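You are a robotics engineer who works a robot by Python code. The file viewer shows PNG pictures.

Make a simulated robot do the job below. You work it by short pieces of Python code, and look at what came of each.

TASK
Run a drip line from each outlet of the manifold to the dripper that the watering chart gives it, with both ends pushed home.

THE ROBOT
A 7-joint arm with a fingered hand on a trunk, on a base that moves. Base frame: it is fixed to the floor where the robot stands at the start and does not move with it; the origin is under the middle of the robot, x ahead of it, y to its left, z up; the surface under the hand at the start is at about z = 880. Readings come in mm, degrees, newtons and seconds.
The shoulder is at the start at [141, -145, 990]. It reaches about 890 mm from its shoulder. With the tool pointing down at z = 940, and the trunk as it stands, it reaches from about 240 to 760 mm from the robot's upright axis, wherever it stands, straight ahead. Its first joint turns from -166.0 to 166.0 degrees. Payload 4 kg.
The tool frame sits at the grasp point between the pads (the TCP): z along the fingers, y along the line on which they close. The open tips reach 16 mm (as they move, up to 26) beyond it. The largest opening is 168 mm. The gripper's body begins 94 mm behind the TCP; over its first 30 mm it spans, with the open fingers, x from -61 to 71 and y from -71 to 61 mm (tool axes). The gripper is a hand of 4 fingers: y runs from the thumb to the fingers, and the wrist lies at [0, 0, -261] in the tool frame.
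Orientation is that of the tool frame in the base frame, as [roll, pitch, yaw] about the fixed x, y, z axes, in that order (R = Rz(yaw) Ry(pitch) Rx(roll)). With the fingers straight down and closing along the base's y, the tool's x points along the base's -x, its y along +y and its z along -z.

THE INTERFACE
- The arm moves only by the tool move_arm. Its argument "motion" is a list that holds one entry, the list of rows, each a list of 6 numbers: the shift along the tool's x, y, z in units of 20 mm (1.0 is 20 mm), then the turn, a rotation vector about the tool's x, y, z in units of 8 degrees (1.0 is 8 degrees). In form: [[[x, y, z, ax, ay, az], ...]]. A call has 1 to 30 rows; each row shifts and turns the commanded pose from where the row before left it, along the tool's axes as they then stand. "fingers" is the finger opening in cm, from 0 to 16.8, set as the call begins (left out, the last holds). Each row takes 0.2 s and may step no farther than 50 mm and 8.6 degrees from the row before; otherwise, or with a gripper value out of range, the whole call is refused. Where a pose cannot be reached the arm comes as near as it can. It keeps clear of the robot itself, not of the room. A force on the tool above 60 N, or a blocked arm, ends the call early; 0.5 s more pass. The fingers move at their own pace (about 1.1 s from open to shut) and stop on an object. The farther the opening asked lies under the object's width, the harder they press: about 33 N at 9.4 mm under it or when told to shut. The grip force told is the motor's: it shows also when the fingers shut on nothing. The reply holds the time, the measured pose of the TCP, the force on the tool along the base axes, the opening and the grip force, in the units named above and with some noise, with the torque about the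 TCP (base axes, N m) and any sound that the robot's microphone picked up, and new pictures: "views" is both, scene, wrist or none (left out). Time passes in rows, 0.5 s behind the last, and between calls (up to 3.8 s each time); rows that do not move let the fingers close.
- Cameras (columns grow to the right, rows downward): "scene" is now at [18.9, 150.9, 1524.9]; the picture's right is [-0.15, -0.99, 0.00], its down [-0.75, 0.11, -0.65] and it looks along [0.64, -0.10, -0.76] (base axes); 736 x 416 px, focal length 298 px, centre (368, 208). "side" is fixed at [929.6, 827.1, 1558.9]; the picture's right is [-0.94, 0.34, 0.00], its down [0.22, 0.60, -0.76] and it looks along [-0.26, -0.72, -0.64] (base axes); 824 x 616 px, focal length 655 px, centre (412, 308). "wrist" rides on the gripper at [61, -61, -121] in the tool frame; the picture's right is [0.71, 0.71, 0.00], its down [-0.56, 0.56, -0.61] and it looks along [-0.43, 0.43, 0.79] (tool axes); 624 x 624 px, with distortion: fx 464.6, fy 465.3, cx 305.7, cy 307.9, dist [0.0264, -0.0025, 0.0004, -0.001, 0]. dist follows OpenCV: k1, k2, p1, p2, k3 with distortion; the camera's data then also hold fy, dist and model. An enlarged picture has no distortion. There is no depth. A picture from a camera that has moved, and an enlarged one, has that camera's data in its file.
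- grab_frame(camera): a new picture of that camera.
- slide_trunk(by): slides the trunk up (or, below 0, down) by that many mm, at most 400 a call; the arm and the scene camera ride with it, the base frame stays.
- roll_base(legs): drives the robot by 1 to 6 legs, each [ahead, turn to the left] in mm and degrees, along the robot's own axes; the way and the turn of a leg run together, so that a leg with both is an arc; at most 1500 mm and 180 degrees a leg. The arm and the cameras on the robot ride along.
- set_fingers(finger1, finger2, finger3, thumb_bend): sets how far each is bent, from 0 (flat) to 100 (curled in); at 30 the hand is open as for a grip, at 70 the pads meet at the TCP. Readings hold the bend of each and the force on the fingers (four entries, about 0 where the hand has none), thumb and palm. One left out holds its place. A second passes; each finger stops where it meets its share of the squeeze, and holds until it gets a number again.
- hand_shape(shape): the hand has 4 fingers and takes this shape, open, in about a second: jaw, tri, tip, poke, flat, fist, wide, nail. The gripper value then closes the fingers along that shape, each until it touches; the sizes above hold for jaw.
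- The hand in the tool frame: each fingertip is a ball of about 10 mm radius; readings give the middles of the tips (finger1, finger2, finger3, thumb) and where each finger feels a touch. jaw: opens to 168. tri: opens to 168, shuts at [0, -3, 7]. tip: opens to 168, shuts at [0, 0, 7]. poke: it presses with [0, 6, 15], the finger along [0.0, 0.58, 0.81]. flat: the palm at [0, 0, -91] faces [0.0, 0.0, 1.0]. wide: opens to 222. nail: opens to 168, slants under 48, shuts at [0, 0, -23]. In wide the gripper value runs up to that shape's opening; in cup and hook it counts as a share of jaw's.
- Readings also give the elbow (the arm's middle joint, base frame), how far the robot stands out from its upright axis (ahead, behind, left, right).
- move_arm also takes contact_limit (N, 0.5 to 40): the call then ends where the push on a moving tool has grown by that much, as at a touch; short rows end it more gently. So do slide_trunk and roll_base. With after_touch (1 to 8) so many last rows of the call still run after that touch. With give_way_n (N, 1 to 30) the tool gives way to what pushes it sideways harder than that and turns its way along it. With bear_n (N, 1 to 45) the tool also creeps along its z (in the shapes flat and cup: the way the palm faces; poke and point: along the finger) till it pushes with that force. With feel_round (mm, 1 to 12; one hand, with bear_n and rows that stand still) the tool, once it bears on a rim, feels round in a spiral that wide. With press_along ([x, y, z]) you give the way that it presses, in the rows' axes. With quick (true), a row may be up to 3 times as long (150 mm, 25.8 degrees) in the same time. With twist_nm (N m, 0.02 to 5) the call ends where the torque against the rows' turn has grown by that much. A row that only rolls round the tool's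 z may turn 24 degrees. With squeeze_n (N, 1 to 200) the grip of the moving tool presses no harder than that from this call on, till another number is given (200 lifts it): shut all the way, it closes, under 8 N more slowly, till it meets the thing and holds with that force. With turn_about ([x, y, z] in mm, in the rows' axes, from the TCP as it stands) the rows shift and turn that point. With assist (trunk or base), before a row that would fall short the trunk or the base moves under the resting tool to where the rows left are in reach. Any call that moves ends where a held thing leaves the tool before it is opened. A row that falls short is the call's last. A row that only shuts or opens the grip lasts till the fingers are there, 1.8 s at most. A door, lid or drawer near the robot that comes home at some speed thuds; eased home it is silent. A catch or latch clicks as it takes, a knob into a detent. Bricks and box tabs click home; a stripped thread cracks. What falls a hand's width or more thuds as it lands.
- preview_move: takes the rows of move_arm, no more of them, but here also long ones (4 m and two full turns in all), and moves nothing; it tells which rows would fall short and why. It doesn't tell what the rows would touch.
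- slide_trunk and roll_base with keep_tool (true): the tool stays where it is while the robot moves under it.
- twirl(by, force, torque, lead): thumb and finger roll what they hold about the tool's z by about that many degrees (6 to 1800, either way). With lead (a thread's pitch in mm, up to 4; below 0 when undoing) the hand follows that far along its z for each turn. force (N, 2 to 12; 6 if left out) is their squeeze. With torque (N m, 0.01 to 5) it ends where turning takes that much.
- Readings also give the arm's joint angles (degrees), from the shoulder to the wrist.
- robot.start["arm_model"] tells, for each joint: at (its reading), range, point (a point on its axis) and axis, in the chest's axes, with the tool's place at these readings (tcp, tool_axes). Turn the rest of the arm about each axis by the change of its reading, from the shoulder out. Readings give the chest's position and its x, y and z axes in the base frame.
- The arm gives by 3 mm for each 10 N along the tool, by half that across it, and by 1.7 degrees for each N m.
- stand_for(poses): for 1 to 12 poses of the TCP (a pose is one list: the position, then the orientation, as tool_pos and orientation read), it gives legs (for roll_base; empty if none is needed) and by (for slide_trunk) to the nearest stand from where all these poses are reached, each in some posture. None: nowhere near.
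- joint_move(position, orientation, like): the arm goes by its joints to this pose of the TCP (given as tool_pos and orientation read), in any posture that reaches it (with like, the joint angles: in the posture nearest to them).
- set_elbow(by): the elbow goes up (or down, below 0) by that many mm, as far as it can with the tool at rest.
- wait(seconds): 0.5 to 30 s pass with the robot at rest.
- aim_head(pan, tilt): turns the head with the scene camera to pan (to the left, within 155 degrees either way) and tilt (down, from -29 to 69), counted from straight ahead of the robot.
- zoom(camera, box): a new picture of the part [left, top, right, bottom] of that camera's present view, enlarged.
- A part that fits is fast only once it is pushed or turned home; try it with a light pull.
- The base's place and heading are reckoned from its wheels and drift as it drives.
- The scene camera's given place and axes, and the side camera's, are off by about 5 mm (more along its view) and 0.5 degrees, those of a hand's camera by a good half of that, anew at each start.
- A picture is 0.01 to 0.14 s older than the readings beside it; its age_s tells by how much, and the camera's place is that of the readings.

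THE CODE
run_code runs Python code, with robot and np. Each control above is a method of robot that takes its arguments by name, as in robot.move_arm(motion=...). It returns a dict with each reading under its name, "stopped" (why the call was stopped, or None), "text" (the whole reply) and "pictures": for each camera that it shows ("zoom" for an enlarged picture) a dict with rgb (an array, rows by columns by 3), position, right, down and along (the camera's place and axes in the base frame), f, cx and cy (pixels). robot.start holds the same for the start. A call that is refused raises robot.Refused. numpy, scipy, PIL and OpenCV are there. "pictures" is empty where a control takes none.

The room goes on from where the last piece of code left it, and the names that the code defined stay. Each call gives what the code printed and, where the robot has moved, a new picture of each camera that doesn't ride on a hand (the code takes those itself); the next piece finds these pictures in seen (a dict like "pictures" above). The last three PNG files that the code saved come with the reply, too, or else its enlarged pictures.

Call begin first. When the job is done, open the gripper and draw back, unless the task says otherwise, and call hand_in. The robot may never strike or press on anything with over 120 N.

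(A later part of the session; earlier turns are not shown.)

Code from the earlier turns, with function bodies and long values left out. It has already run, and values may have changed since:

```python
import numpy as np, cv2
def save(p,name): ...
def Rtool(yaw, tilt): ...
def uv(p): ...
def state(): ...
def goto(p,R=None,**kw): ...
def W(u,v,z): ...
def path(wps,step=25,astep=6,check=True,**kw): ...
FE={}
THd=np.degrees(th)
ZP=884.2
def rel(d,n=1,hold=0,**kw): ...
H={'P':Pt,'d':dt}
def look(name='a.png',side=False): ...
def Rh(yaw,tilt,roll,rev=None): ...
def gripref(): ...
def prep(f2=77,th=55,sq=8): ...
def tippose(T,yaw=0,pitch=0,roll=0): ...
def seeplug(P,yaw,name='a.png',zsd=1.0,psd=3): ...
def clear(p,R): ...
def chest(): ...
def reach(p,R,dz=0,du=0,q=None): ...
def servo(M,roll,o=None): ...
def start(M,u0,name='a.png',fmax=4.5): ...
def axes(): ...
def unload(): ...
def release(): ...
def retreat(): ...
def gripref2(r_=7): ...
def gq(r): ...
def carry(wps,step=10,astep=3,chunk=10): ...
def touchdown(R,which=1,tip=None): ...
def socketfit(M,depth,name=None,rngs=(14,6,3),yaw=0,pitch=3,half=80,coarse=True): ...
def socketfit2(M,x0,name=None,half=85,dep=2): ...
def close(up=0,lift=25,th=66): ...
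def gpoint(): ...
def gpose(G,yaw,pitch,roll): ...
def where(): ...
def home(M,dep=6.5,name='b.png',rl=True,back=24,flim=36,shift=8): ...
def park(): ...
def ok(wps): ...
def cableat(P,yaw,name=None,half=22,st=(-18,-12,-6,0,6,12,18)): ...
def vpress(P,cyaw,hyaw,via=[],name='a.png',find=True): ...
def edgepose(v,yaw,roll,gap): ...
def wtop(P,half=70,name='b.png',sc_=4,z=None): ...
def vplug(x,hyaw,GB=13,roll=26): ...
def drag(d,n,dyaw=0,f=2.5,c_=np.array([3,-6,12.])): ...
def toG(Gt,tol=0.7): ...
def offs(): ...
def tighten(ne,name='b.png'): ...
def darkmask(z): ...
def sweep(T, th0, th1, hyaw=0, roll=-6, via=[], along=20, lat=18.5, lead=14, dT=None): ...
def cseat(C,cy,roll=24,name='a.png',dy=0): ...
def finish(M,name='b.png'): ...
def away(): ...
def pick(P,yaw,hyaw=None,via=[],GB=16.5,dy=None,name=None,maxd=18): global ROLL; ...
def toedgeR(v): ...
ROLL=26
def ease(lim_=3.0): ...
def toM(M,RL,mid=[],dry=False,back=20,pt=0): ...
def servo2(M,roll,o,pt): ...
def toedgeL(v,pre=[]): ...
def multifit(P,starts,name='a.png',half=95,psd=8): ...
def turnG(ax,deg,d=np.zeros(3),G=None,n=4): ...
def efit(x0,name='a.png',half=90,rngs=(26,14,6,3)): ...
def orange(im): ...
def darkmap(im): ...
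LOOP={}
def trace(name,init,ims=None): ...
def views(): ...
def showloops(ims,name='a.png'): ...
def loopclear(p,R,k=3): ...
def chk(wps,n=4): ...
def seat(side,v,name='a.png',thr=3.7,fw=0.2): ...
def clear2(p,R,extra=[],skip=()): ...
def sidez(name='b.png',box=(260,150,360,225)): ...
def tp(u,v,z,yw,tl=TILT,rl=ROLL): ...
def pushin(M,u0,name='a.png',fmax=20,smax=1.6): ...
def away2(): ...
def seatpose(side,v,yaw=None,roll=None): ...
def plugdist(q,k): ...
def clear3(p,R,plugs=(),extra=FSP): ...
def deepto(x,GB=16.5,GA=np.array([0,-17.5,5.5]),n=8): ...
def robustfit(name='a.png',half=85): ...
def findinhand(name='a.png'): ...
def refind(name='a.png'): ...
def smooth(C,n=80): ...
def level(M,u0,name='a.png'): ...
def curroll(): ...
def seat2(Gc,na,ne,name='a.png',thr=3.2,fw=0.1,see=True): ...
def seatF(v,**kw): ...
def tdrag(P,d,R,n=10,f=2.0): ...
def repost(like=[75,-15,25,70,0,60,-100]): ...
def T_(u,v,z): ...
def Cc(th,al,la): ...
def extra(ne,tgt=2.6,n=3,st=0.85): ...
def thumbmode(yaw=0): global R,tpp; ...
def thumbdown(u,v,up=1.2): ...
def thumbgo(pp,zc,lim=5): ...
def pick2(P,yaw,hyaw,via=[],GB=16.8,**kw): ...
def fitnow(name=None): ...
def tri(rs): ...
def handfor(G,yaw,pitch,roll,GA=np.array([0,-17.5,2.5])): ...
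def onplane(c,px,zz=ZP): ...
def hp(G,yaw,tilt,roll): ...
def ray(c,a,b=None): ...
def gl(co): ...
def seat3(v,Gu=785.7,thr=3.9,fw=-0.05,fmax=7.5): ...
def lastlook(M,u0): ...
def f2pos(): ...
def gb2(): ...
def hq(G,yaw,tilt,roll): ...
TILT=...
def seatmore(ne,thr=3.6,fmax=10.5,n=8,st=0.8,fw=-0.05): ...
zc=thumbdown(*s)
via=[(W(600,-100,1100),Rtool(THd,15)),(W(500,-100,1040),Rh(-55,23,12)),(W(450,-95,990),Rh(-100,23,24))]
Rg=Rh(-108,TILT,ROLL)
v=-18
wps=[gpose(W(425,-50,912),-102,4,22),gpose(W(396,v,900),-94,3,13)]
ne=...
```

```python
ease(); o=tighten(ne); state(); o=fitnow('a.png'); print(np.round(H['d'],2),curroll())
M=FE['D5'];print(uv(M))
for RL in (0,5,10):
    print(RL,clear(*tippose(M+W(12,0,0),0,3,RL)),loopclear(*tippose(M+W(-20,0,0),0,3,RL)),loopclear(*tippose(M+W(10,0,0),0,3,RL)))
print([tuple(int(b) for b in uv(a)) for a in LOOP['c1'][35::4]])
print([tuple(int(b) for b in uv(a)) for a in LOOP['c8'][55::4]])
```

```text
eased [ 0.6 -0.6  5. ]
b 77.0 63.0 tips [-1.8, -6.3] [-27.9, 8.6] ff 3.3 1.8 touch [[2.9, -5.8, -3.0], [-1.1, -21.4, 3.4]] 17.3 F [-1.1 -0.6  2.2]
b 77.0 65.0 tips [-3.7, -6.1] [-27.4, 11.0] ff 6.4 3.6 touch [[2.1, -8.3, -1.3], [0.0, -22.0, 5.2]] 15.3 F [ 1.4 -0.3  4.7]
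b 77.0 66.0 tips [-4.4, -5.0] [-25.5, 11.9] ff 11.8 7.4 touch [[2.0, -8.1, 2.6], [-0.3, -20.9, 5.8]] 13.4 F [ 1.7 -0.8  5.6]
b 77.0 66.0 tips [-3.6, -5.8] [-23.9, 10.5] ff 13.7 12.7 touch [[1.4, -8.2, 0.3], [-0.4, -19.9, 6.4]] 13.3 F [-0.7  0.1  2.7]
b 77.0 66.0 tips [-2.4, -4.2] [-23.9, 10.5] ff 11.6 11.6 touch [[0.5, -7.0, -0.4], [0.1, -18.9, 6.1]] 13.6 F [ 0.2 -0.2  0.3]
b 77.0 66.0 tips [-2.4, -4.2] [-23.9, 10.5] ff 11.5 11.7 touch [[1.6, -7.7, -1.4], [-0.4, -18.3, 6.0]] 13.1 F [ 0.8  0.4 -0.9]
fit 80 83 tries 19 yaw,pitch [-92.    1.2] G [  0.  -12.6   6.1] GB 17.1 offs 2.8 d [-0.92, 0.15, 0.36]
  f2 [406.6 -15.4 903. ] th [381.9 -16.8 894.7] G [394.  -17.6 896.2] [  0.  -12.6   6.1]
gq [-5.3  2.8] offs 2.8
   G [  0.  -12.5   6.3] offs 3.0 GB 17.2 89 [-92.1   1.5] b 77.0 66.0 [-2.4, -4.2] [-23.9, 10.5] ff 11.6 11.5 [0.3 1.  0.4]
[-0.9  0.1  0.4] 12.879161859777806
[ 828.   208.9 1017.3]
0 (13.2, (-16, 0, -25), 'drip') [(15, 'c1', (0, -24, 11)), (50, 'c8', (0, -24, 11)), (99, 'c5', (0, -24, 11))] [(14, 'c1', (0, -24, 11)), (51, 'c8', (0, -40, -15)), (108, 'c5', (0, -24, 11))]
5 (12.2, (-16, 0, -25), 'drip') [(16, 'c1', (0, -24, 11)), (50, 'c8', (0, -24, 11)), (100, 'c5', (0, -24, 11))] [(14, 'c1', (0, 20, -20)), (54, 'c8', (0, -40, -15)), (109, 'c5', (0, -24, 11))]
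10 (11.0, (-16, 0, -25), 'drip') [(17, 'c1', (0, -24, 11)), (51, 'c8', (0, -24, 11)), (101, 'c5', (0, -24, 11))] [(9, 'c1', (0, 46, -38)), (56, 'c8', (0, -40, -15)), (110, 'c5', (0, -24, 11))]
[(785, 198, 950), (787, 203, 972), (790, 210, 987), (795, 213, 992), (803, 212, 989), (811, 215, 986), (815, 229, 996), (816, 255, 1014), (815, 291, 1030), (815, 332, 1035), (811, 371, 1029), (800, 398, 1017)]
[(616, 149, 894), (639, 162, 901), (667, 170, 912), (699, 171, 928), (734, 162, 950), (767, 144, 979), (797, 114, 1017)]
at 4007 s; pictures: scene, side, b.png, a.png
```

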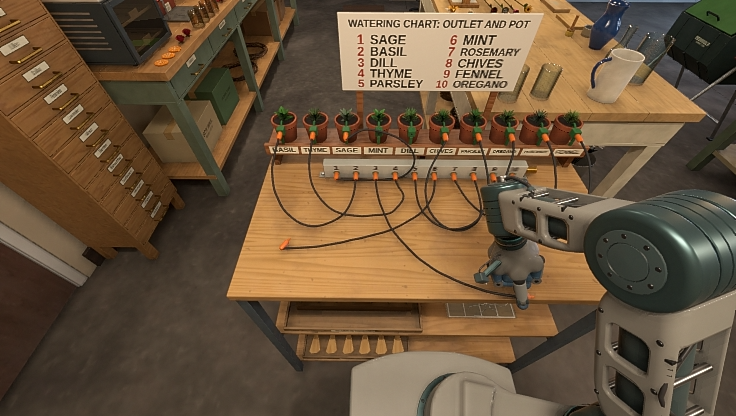

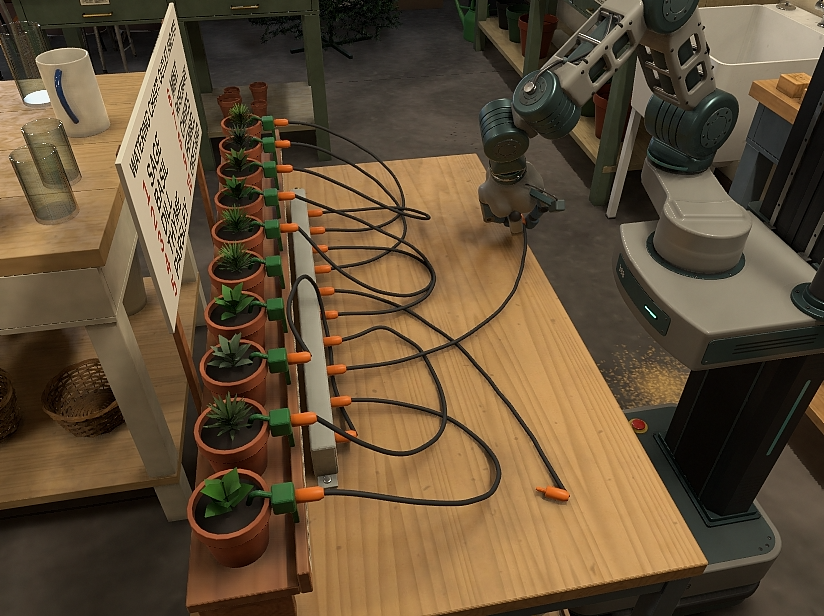

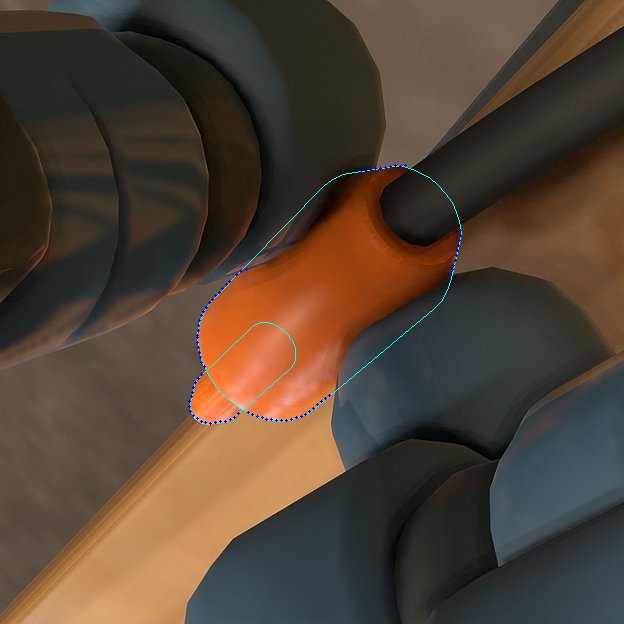

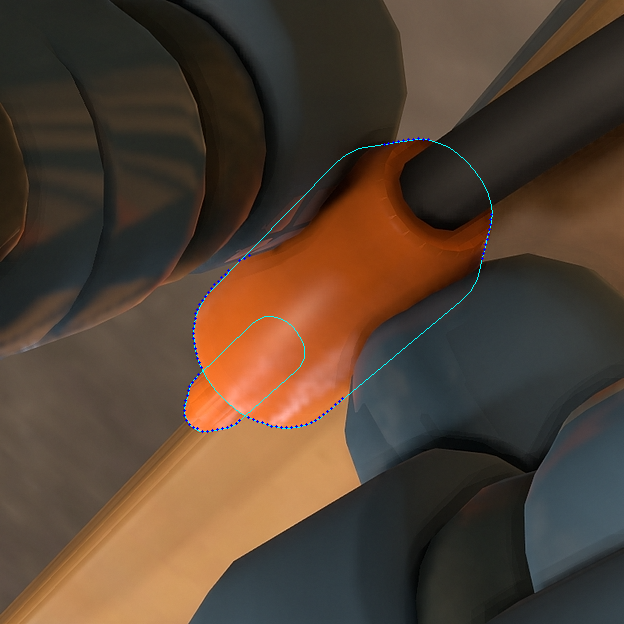

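```python
RL=3;pt=3
mid=[gpose(W(450,-25,935),-86,6,13),gpose(W(540,0,985),-66,10,12),gpose(W(620,70,1020),-45,12,10),gpose(W(690,150,1032),-22,10,6),gpose(W(740,198,1028),-6,6,4)]
if chk(mid+[tippose(M+W(-42,0,4),0,pt,RL),tippose(M+W(-20,0,0),0,pt,RL)]):
    carry(mid);state();o=fitnow('a.png');print(np.round(H['d'],2))
```

```text
((36.6, (40, 0, -39), 'table'), (79, 'c10', (0, 46, -38)))
    ((74.4, (40, 0, -39), 'table'), (73, 'c10', (0, 46, -38)))
    ((118.0, (40, 0, -39), 'table'), (85, 'c10', (0, -24, 11)))
    ((117.4, (0, 46, -38), 'drip'), (80, 'c8', (0, -24, 11)))
    ((78.5, (-28, 0, -33), 'drip'), (54, 'c1', (0, -24, 11)))
    ((58.8, (-28, 0, -33), 'drip'), (32, 'c1', (0, -24, 11)))
    ((38.4, (-28, 0, -33), 'drip'), (16, 'c1', (0, -24, 11)))
OK
  c [478.3 -45.1 953.4] ff 11.2 11.3 14.1 [-4.7  2.3] F [-0.3  0.4 -0.8]
  c [564.5 -13.5 996.6] ff 11.3 11.4 14.6 [-4.5  2.7] F [ 0.4 -0.2 -0.8]
  c [ 638.3   51.  1027.5] ff 11.3 11.4 13.5 [-5.2  3.5] F [ 0.3 -0.2  0. ]
  c [ 708.2  130.9 1036.4] ff 11.2 11.5 12.9 [-6.   3.2] F [-0.4  0.2 -0.6]
  c [ 767.4  195.5 1030.5] ff 11.2 11.4 12.7 [-5.6  3.5] F [-0.1 -0.4 -0.4]
   G [ -0.  -12.4   6.3] offs 3.0 GB 17.2 90 [-3.3  7.8] b 76.0 66.0 [-2.4, -4.2] [-23.9, 10.5] ff 11.3 11.4 [-1.1  0.7  0.3]
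[-0.9  0.2  0.3]
at 4020 s; pictures: scene, side, a.png
```

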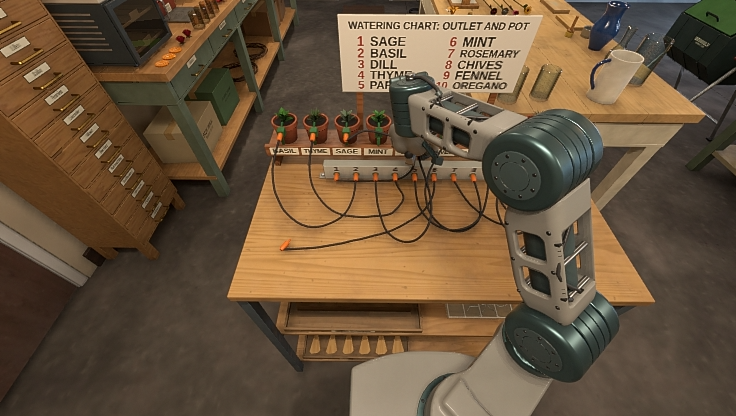

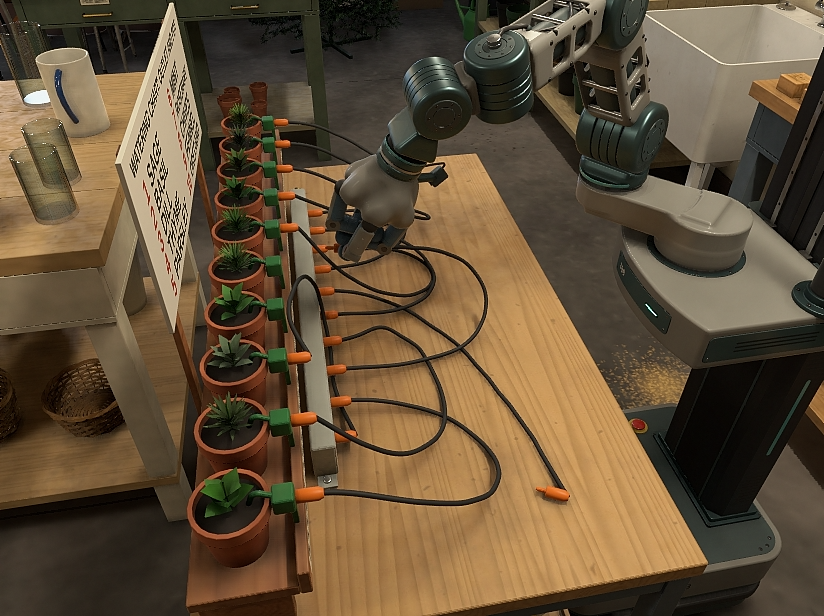

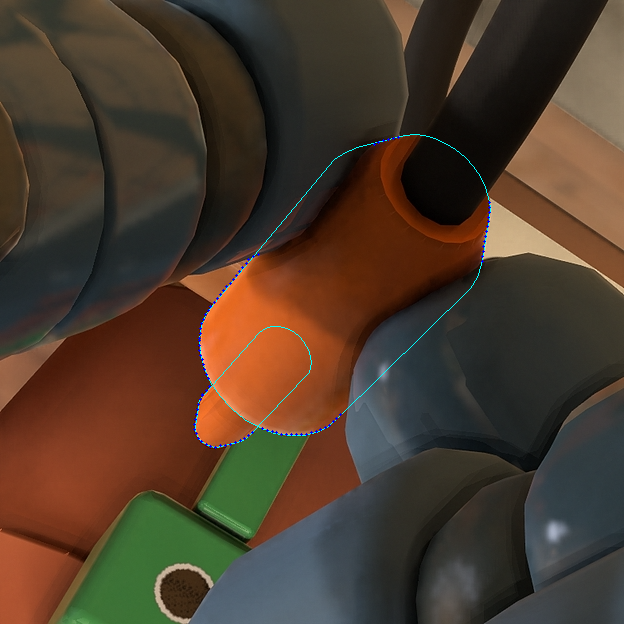

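```python
o=toM(M,RL,[],pt=pt);print('offs',offs(),np.round(H['d'],2))
o,u0=servo2(M,RL,o,pt); u0=lastlook(M,u0); o,dep=level(M,u0,name='a.png'); print('offs',offs(),dep)
```

```text
[(56.9, (-40, 0, -42), 'drip'), (36.8, (-28, 0, -33), 'drip'), (11.7, (-16, 0, -25), 'drip')] OK
  c [ 808.   209.1 1017.2] ff 11.1 11.6 13.2 [-6.   2.9] F [ 0.1 -0.1 -0.6]
inhand tip [-26.8  -6.6  15.3] yaw,pitch [0.3 3.2] GB 17.8 G-c [1.1 0.6 2.7] n 77 75
 hole-M [ 0.  -0.5 -0.4] 0.89 tip-hole [-20.3   1.    0.6]
offs 2.8 [-0.9  0.2  0.3]
  tip-hole [-9.1  0.6  0.5] 0.88 93 [0.3 3.4]
  tip-hole [-4.2 -0.7  0. ] 0.74 91 [0.4 3.5]
  last [-1.2 -0.3 -0.6] 0.69 90 [0.5 3.8]
b 76.0 66.0 tips [-2.4, -4.2] [-23.9, 10.5] ff 10.9 11.6 touch [[0.1, -7.4, -1.1], [0.1, -18.8, 5.7]] 13.3 F [-1.3 -0.4 -0.4]
  depth [ 1.8 -0.8 -0.9] [1.  0.7] 65 [-2.4 -0.7 -0.5]
  depth [ 2.5  0.3 -0.2] [1.1 1. ] 65 [-4.5 -0.7 -1.1]
offs 1.7 2.520175437815595
at 4034 s; pictures: scene, side, b.png, a.png
```

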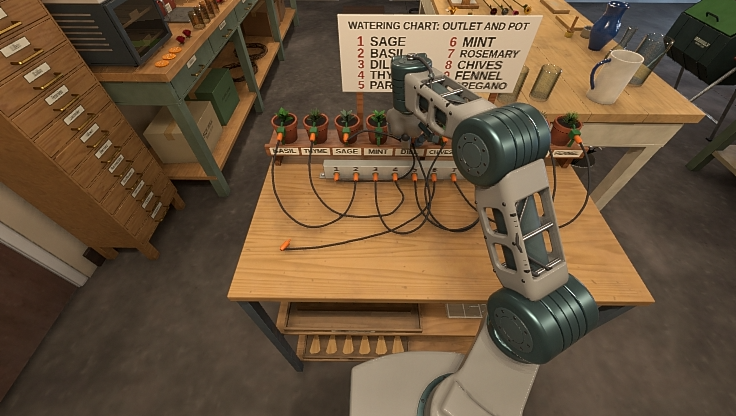

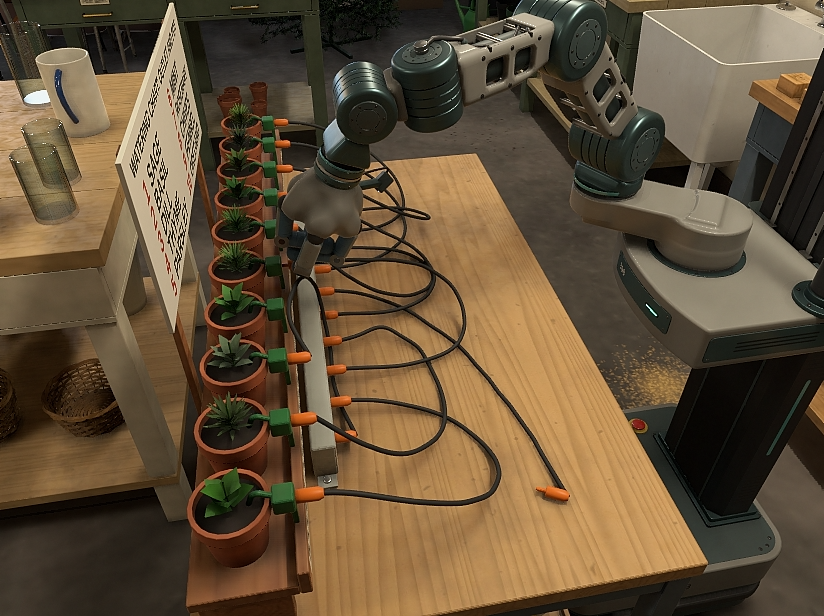

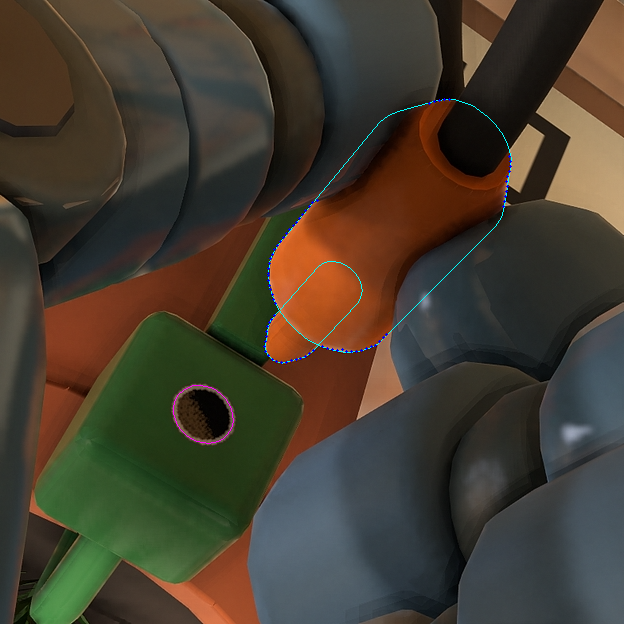

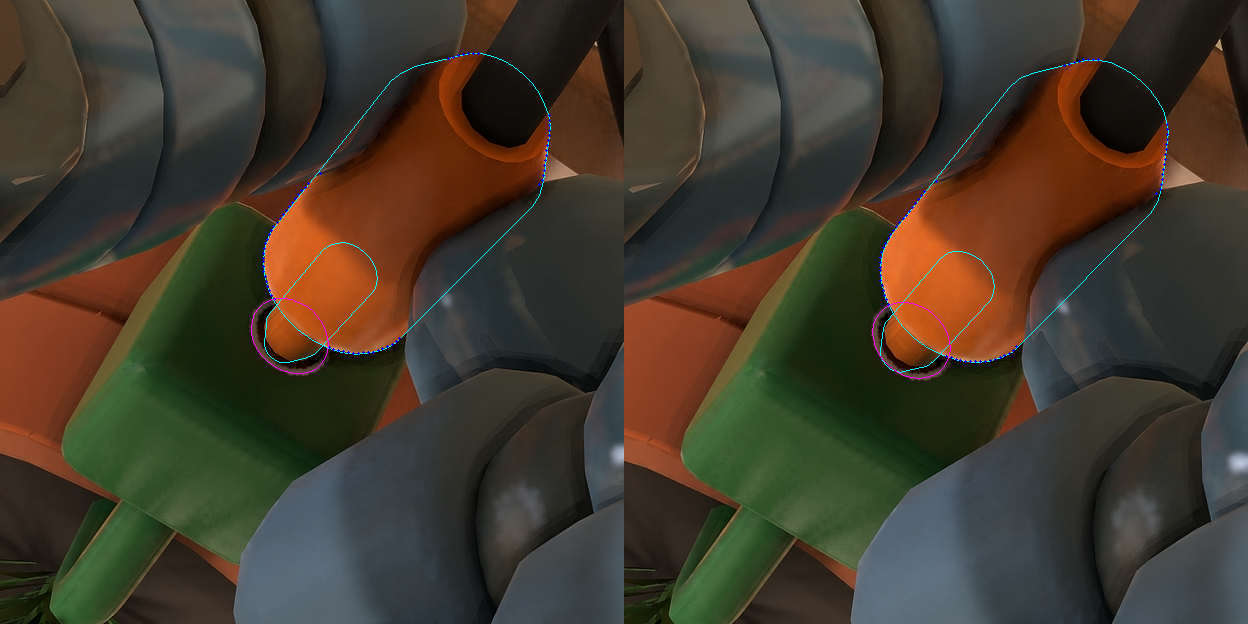

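```python
o,dep,snap=pushin(M,2.0); print(dep,snap,offs())
```

```text
b 76.0 66.0 tips [-2.4, -4.2] [-23.9, 10.5] ff 11.1 11.7 touch [[-0.3, -8.8, -1.3], [0.3, -19.0, 6.1]] 12.6 F [-5.5 -0.1 -0.3]
  depth [ 3.8 -0.9 -0.8] [ 1.3 -0. ]
  depth [ 6.4 -0.8 -0.7] slip [-0.2  0.1 -0. ] [ 1.7 -0.6] F [-4.4  0.1 -0.9] ff [0.1, 11.4] [-5.5  2.9] [] 63
  depth [ 6.8 -0.9 -0.7] slip [-0.2 -0.2  0.2] [0.9 0. ] F [-5.2 -0.7 -0.5] ff [0.0, 11.0] [-6.3  2.8] [] 65
  depth [ 6.5 -0.4 -0.3] slip [-0.7 -0.1  0. ] [ 1.4 -1. ] F [-8.4 -0.7 -0.8] ff [0.0, 11.4] [-5.7  4. ] [] 65
  depth [7.6 0.1 0.2] slip [-1.  -0.2  0.2] [ 1.2 -0.9] F [-9.8 -0.5 -1. ] ff [0.0, 11.4] [-5.7  4.8] [] 64
  depth [ 6.7 -0.1  0.4] slip [-1.5 -0.3  0.1] [ 1.  -0.9] F [-10.9  -0.1  -0.4] ff [0.0, 11.8] [-5.9  4.1] [] 64
  depth [ 9.6  0.1 -1. ] slip [-3.8  0.1 -0.5] [-0.3  0.4] F [-3.6 -0.9 -0.8] ff [0.0, 9.1] [-3.8  4.6] [] 55
9.633813427520069 False 1.9
at 4046 s; pictures: scene, side, a.png
```

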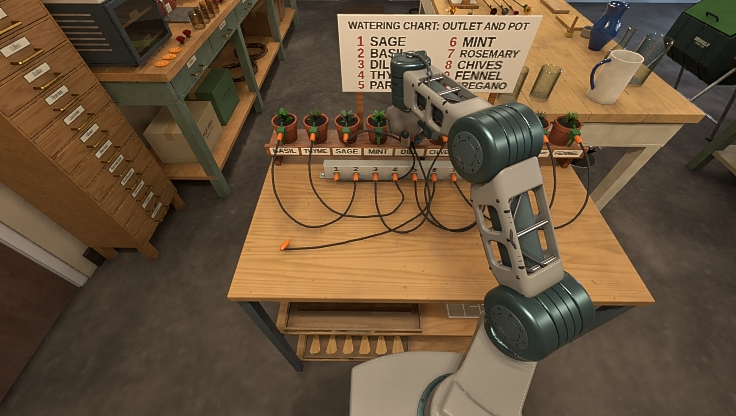

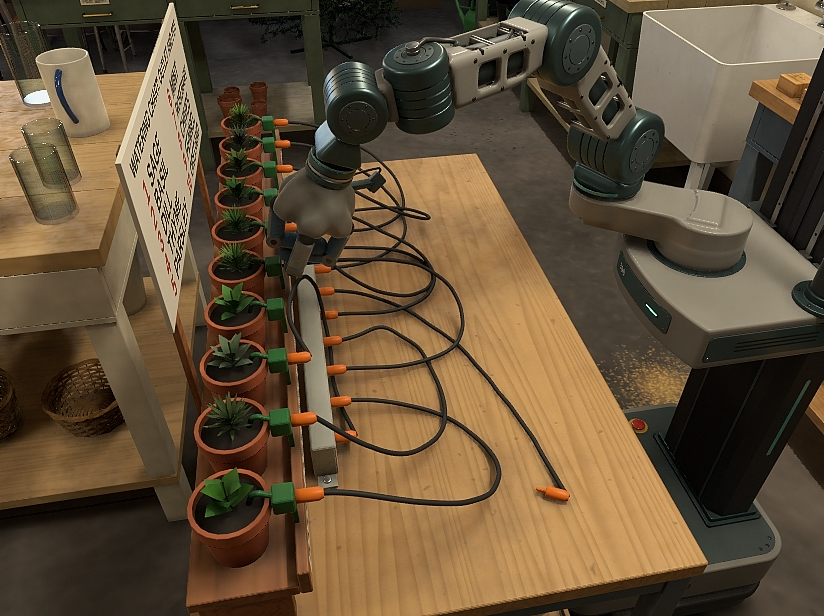

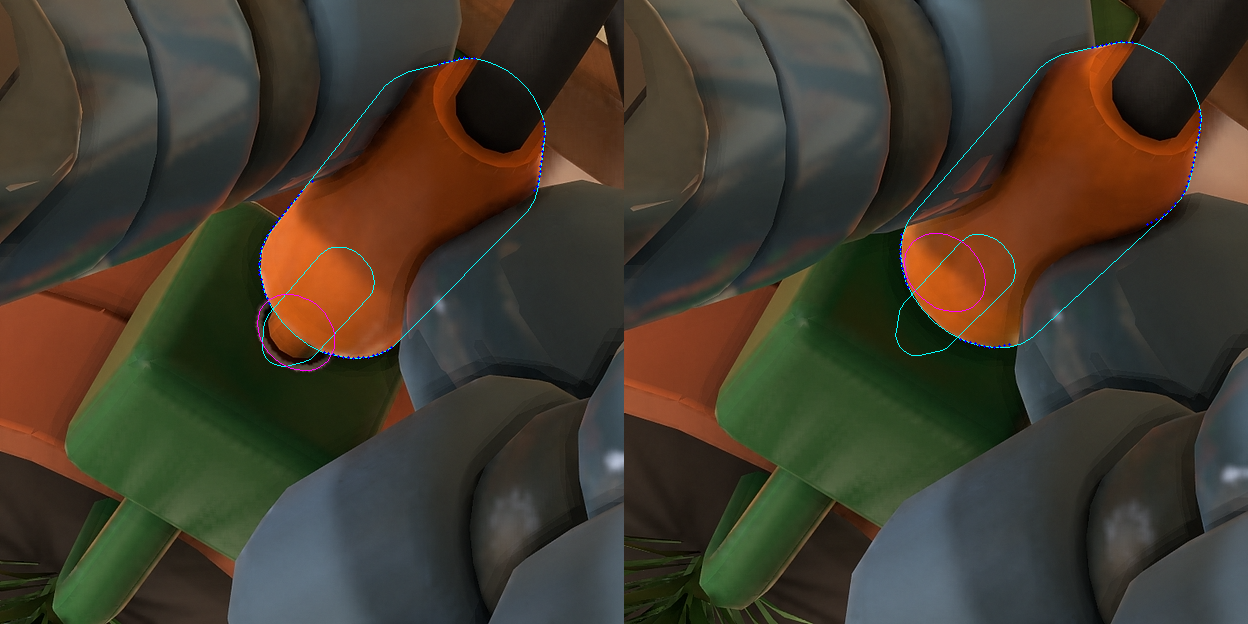

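```python
snap=home(M,8.8,shift=10)
```

```text
socket: face-M [-2.9 -0.3 -0.5] yaw,pitch [2.2 0.4] n 104 104
  to taper [-1.9 -2.2 -2. ]
b 76.0 68.0 tips [-0.4, -2.7] [-22.4, 11.0] ff 9.6 10.8 touch [[-3.0, -6.2, 2.0], [-1.4, -15.8, 8.7]] 11.8 F [-3.2 -1.5  0.4]
   [0.2 0.1 0.5] F [-9.  -0.9 -0. ] [0.1, 12.7] 11.4 []
   [ 1.5 -0.   0.2] F [-11.4  -0.4   0.5] [0.0, 14.2] 12.4 ['heard: snap']
   [ 1.6 -0.1  0.2] F [-12.3   0.2   0.9] [0.1, 14.9] 11.3 []
   [ 3.4 -0.7 -0.6] F [-16.4  -0.9   0.7] [0.0, 14.6] 13.5 []
socket: face-M [ 0.4 -1.  -0.9] yaw,pitch [1.  0.4] n 99 99
SNAP
at 4069 s; pictures: scene, side, b.png
```

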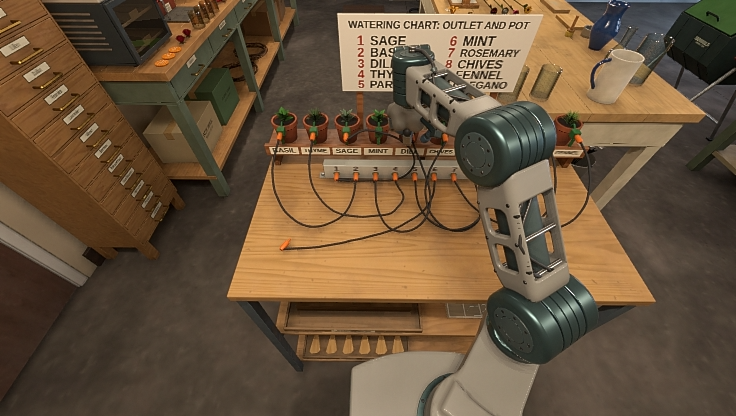

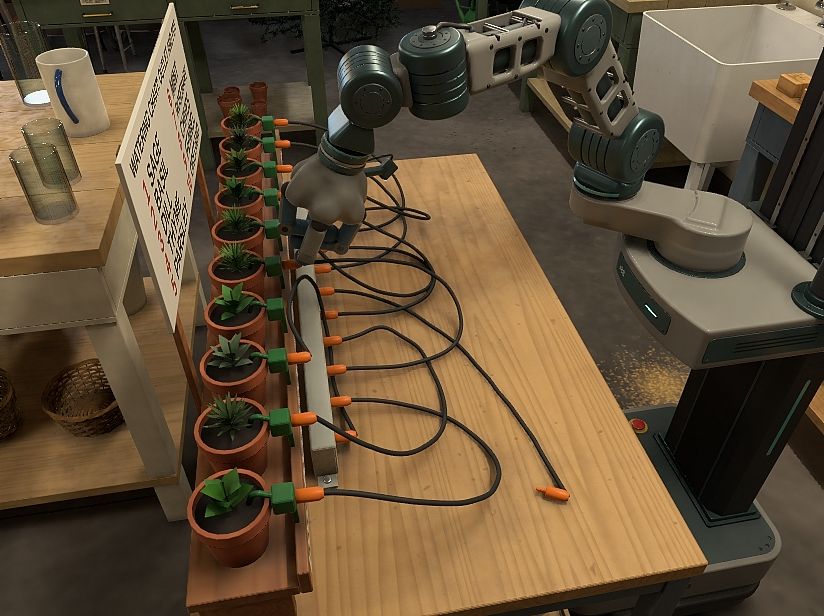

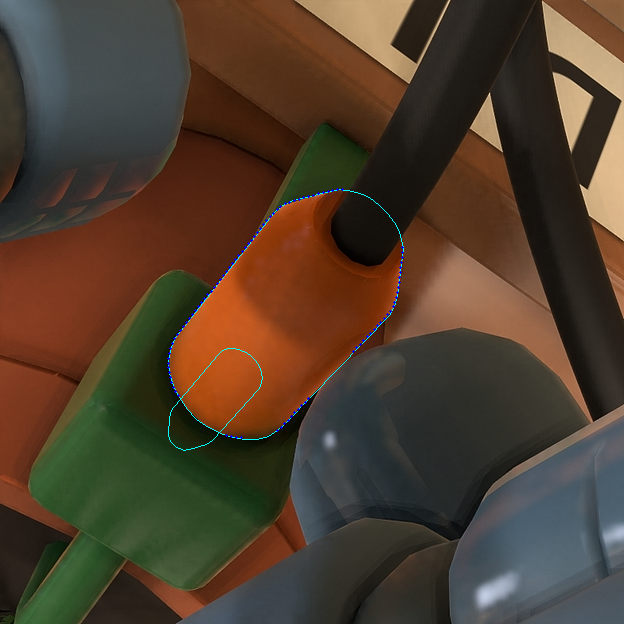

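```python
away2(); park(); look('a.png'); sidez('b.png',[250,220,490,420])
ims=views()
trace('c3',[(757,311,902),(690,310,890),(620,280,882),(585,230,885),(600,180,915),(660,170,965),(730,195,1000),(801,209,1017)],ims)
s=robot.grab_frame(camera='scene')['pictures']['scene'];z=robot.zoom(camera='scene',box=[320,100,440,200])['pictures']['zoom'];save(z['rgb'],'c.png')
```

```text
c3 len 524 [(757, 311, 902), (675, 310, 892), (626, 295, 882), (592, 271, 883), (574, 240, 894), (574, 206, 913), (595, 180, 937), (632, 171, 961), (675, 176, 982), (725, 191, 1000)]
at 4078 s; pictures: scene, side, a.png, b.png, c.png
```

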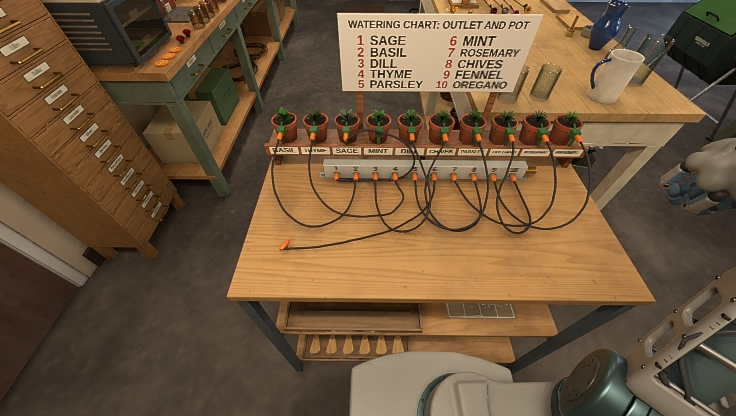

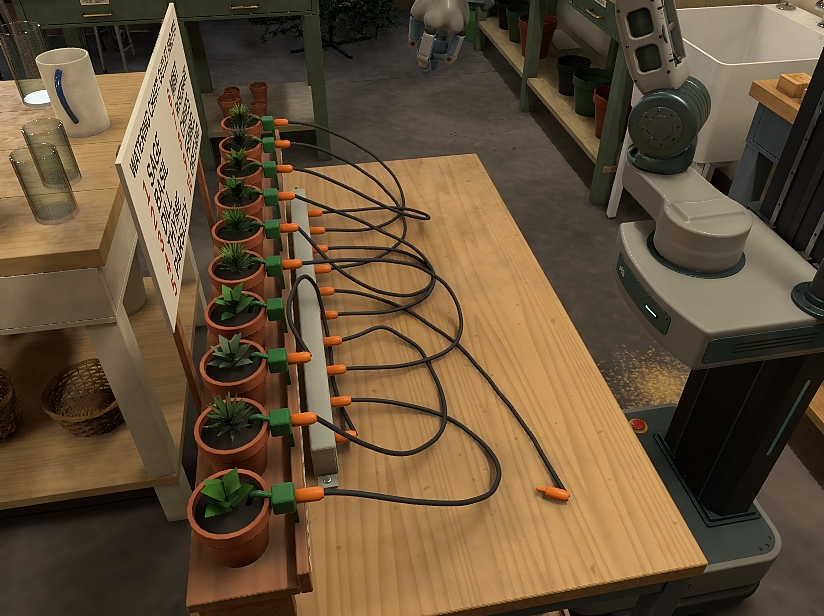

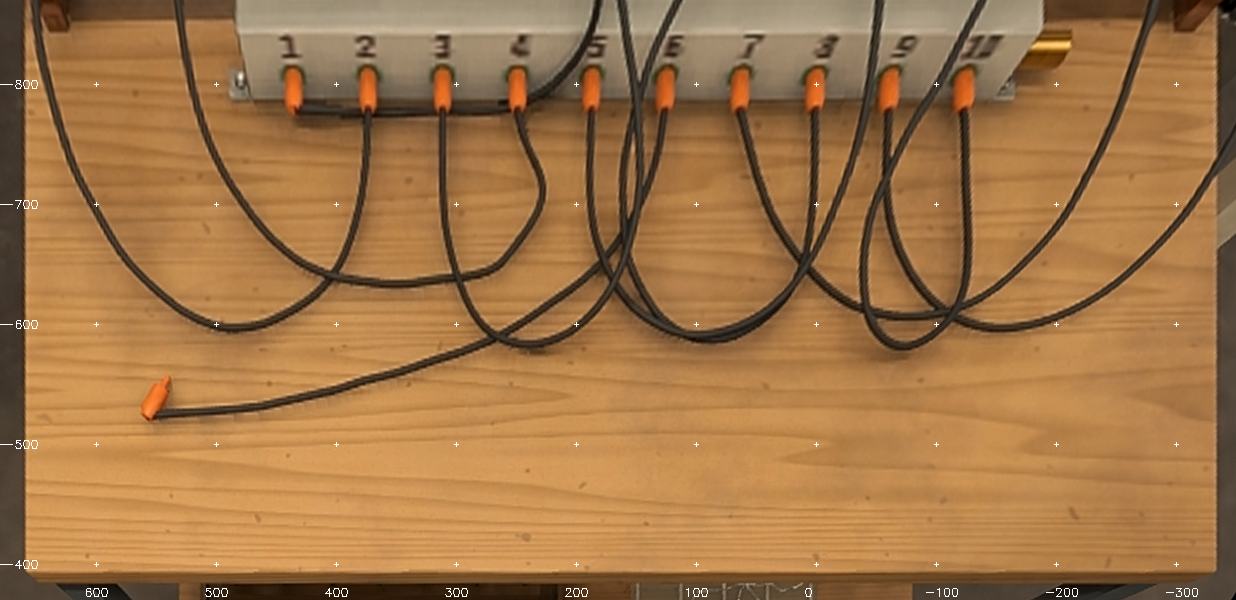

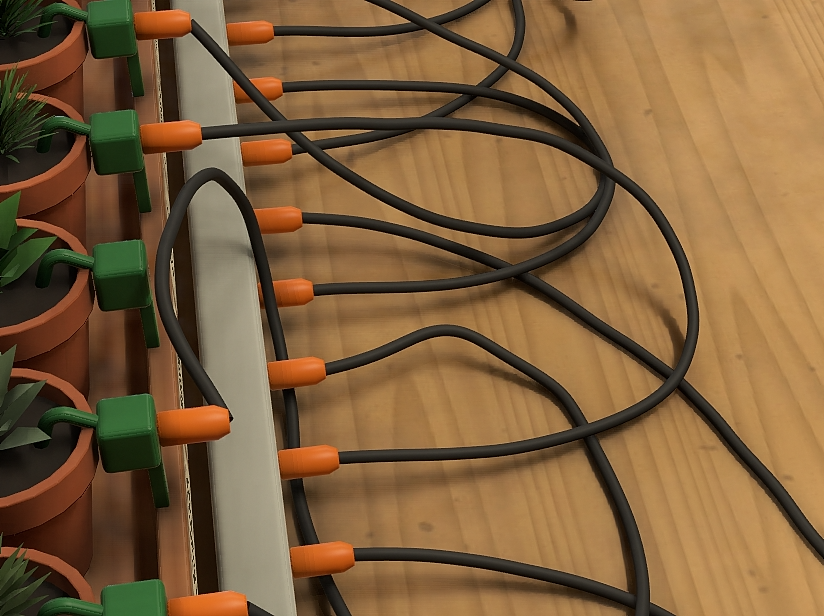

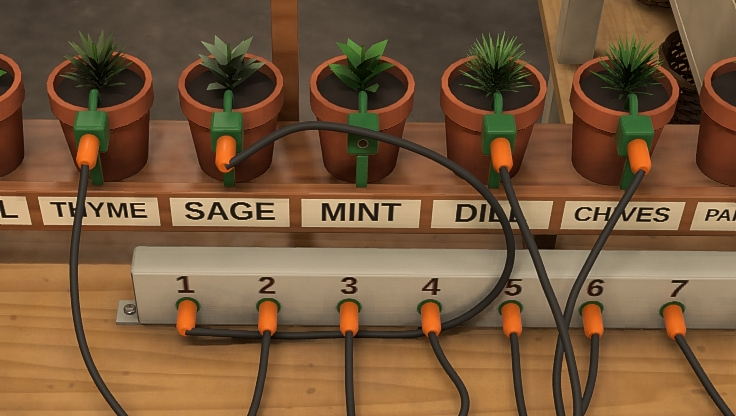

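```python
thumbmode(20)
w=[(W(600,-100,1100),Rtool(THd,15)),T_(540,300,1060),T_(520,500,990),T_(525,520,935)]
if chk(w):
    path(w);state();wtop(W(535,548,ZP),60,'b.png')
    x=seeplug(W(546,544,ZP),-27,'a.png')
```

```text
((220.4, (-40, 0, -42), 'drip'), (139, 'c10', (0, -24, 11)))
    ((204.9, (40, 0, -39), 'table'), (125, 'c10', (0, -24, 11)))
    ((134.9, (40, 0, -39), 'table'), (97, 'c6', (0, -24, 11)))
    ((79.9, (40, 0, -39), 'table'), (42, 'c6', (0, -24, 11)))
OK
plug [542.5 543.7 884. ] [-27.4  -1.7] q 0.74 137 140 j [26.2, -102.1, 31.7, 87.4, 18.1, 42.9, -49.4]
at 4089 s; pictures: scene, side, b.png, a.png
```

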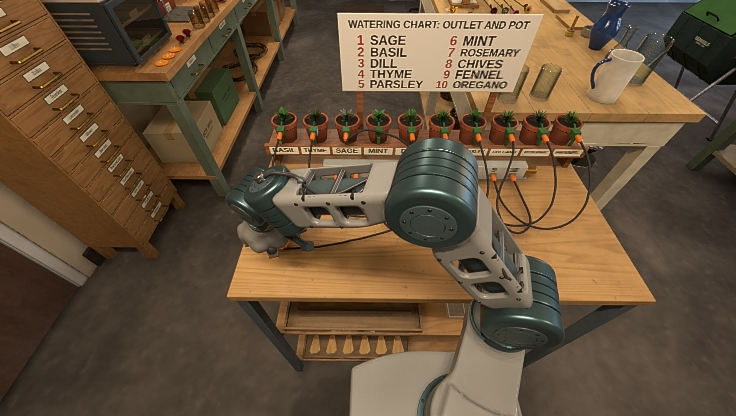

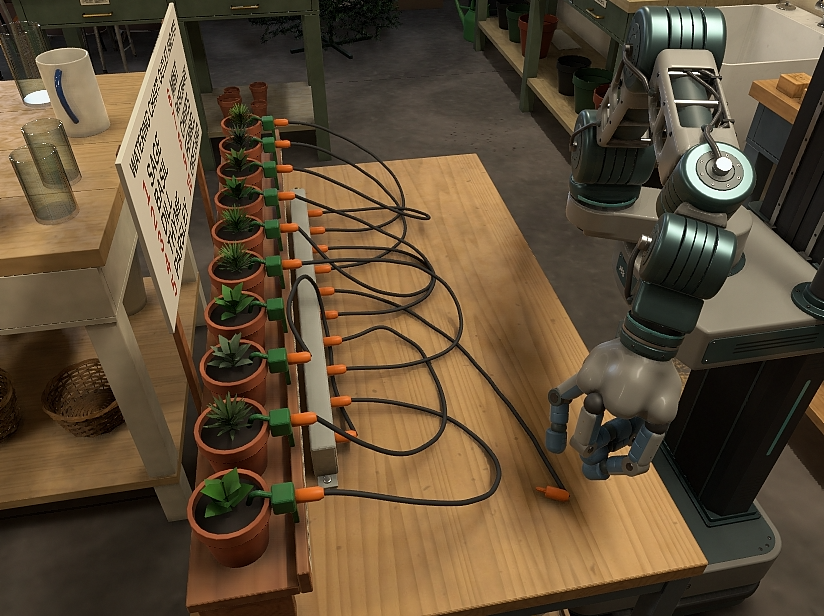

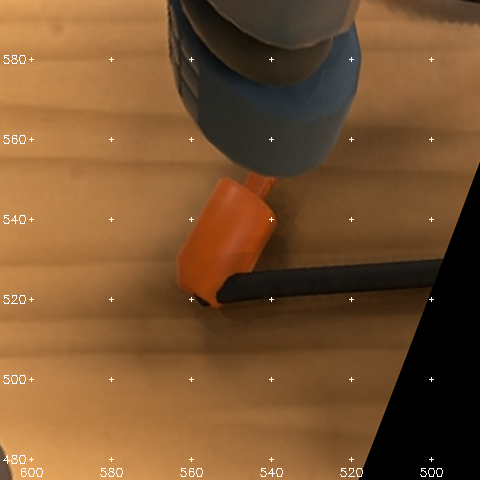

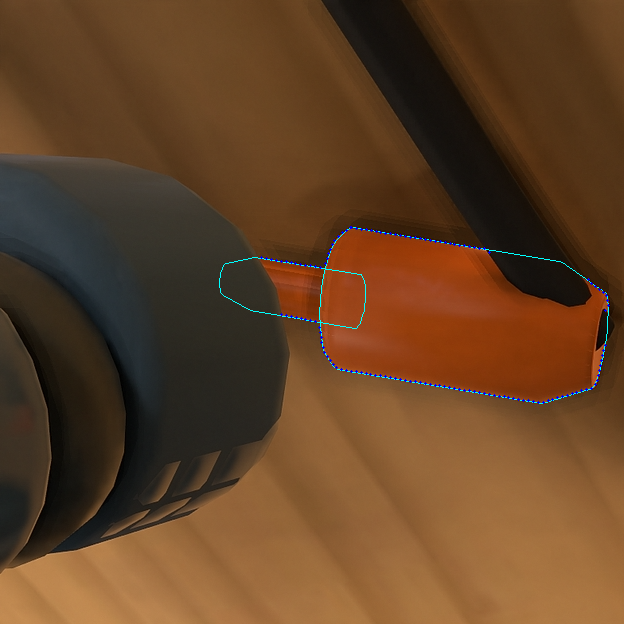

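```python
T=np.array([518.6,556.1])
s=Cc(-27,35,19);goto(*T_(*s,925));zc=thumbdown(*s)
thumbgo([tuple(Cc(-25,28,17))]+[tuple(Cc(th,25,16)) for th in range(-15,50,10)],zc);state();sidez('b.png',[490,430,640,550])
```

```text
STOP stopped in row 10: the force on the tool changed by as much as was asked; the commanded po
zc 894.1914380040866 [0.0, 0.1, 0.1, 0.0, 0.1, 0.0]
[547.  561.8 893.4] [0.0, 0.1, 0.0, 0.1, 0.1, 0.0] [-0.5 -0.4 -0.3]
at 4098 s; pictures: scene, side, b.png
```

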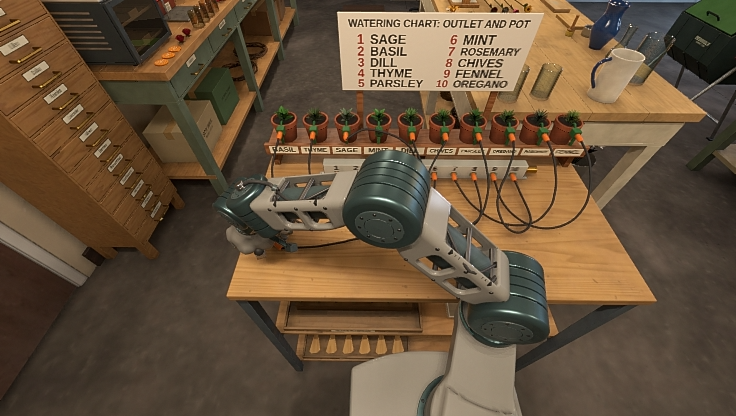

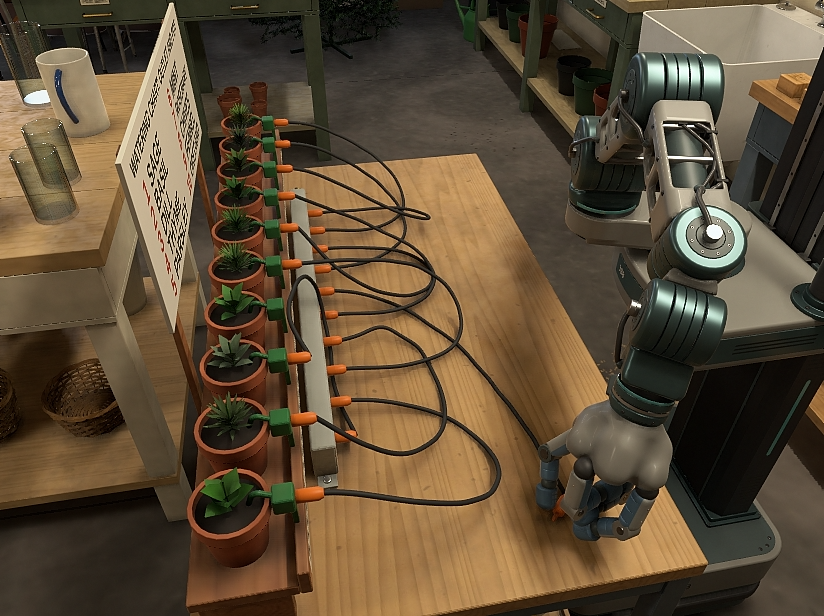

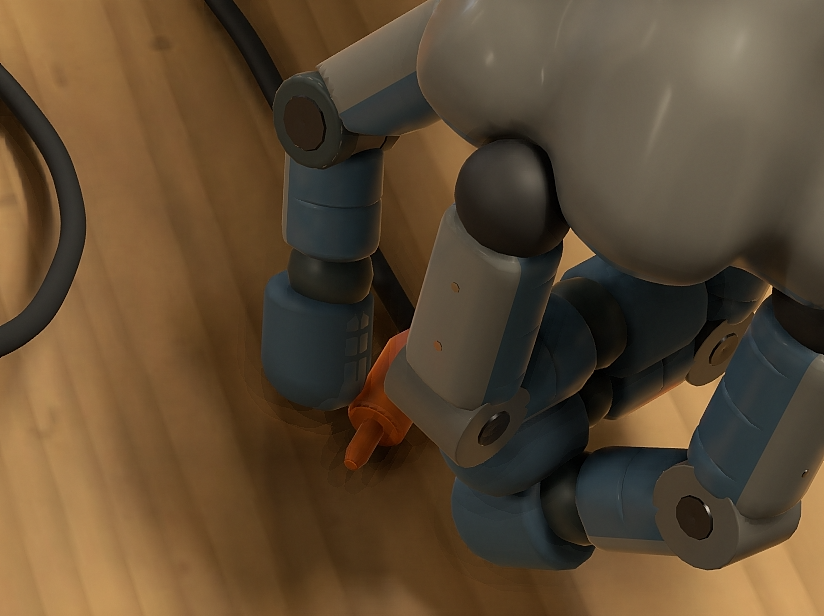

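```python
thumbgo([tuple(Cc(th,25,15.5)) for th in range(55,90,10)],zc);rel(W(5,0,0),1);rel([0,0,42],3);state();wtop(W(520,565,ZP),60,'b.png');sidez('a.png',[490,430,640,550])
```

```text
[537.3 580.7 894.3] [0.0, 0.1, 0.0, 0.0, 0.1, 0.0] [-0.6 -0.4  0. ]
at 4102 s; pictures: scene, side, b.png, a.png
```

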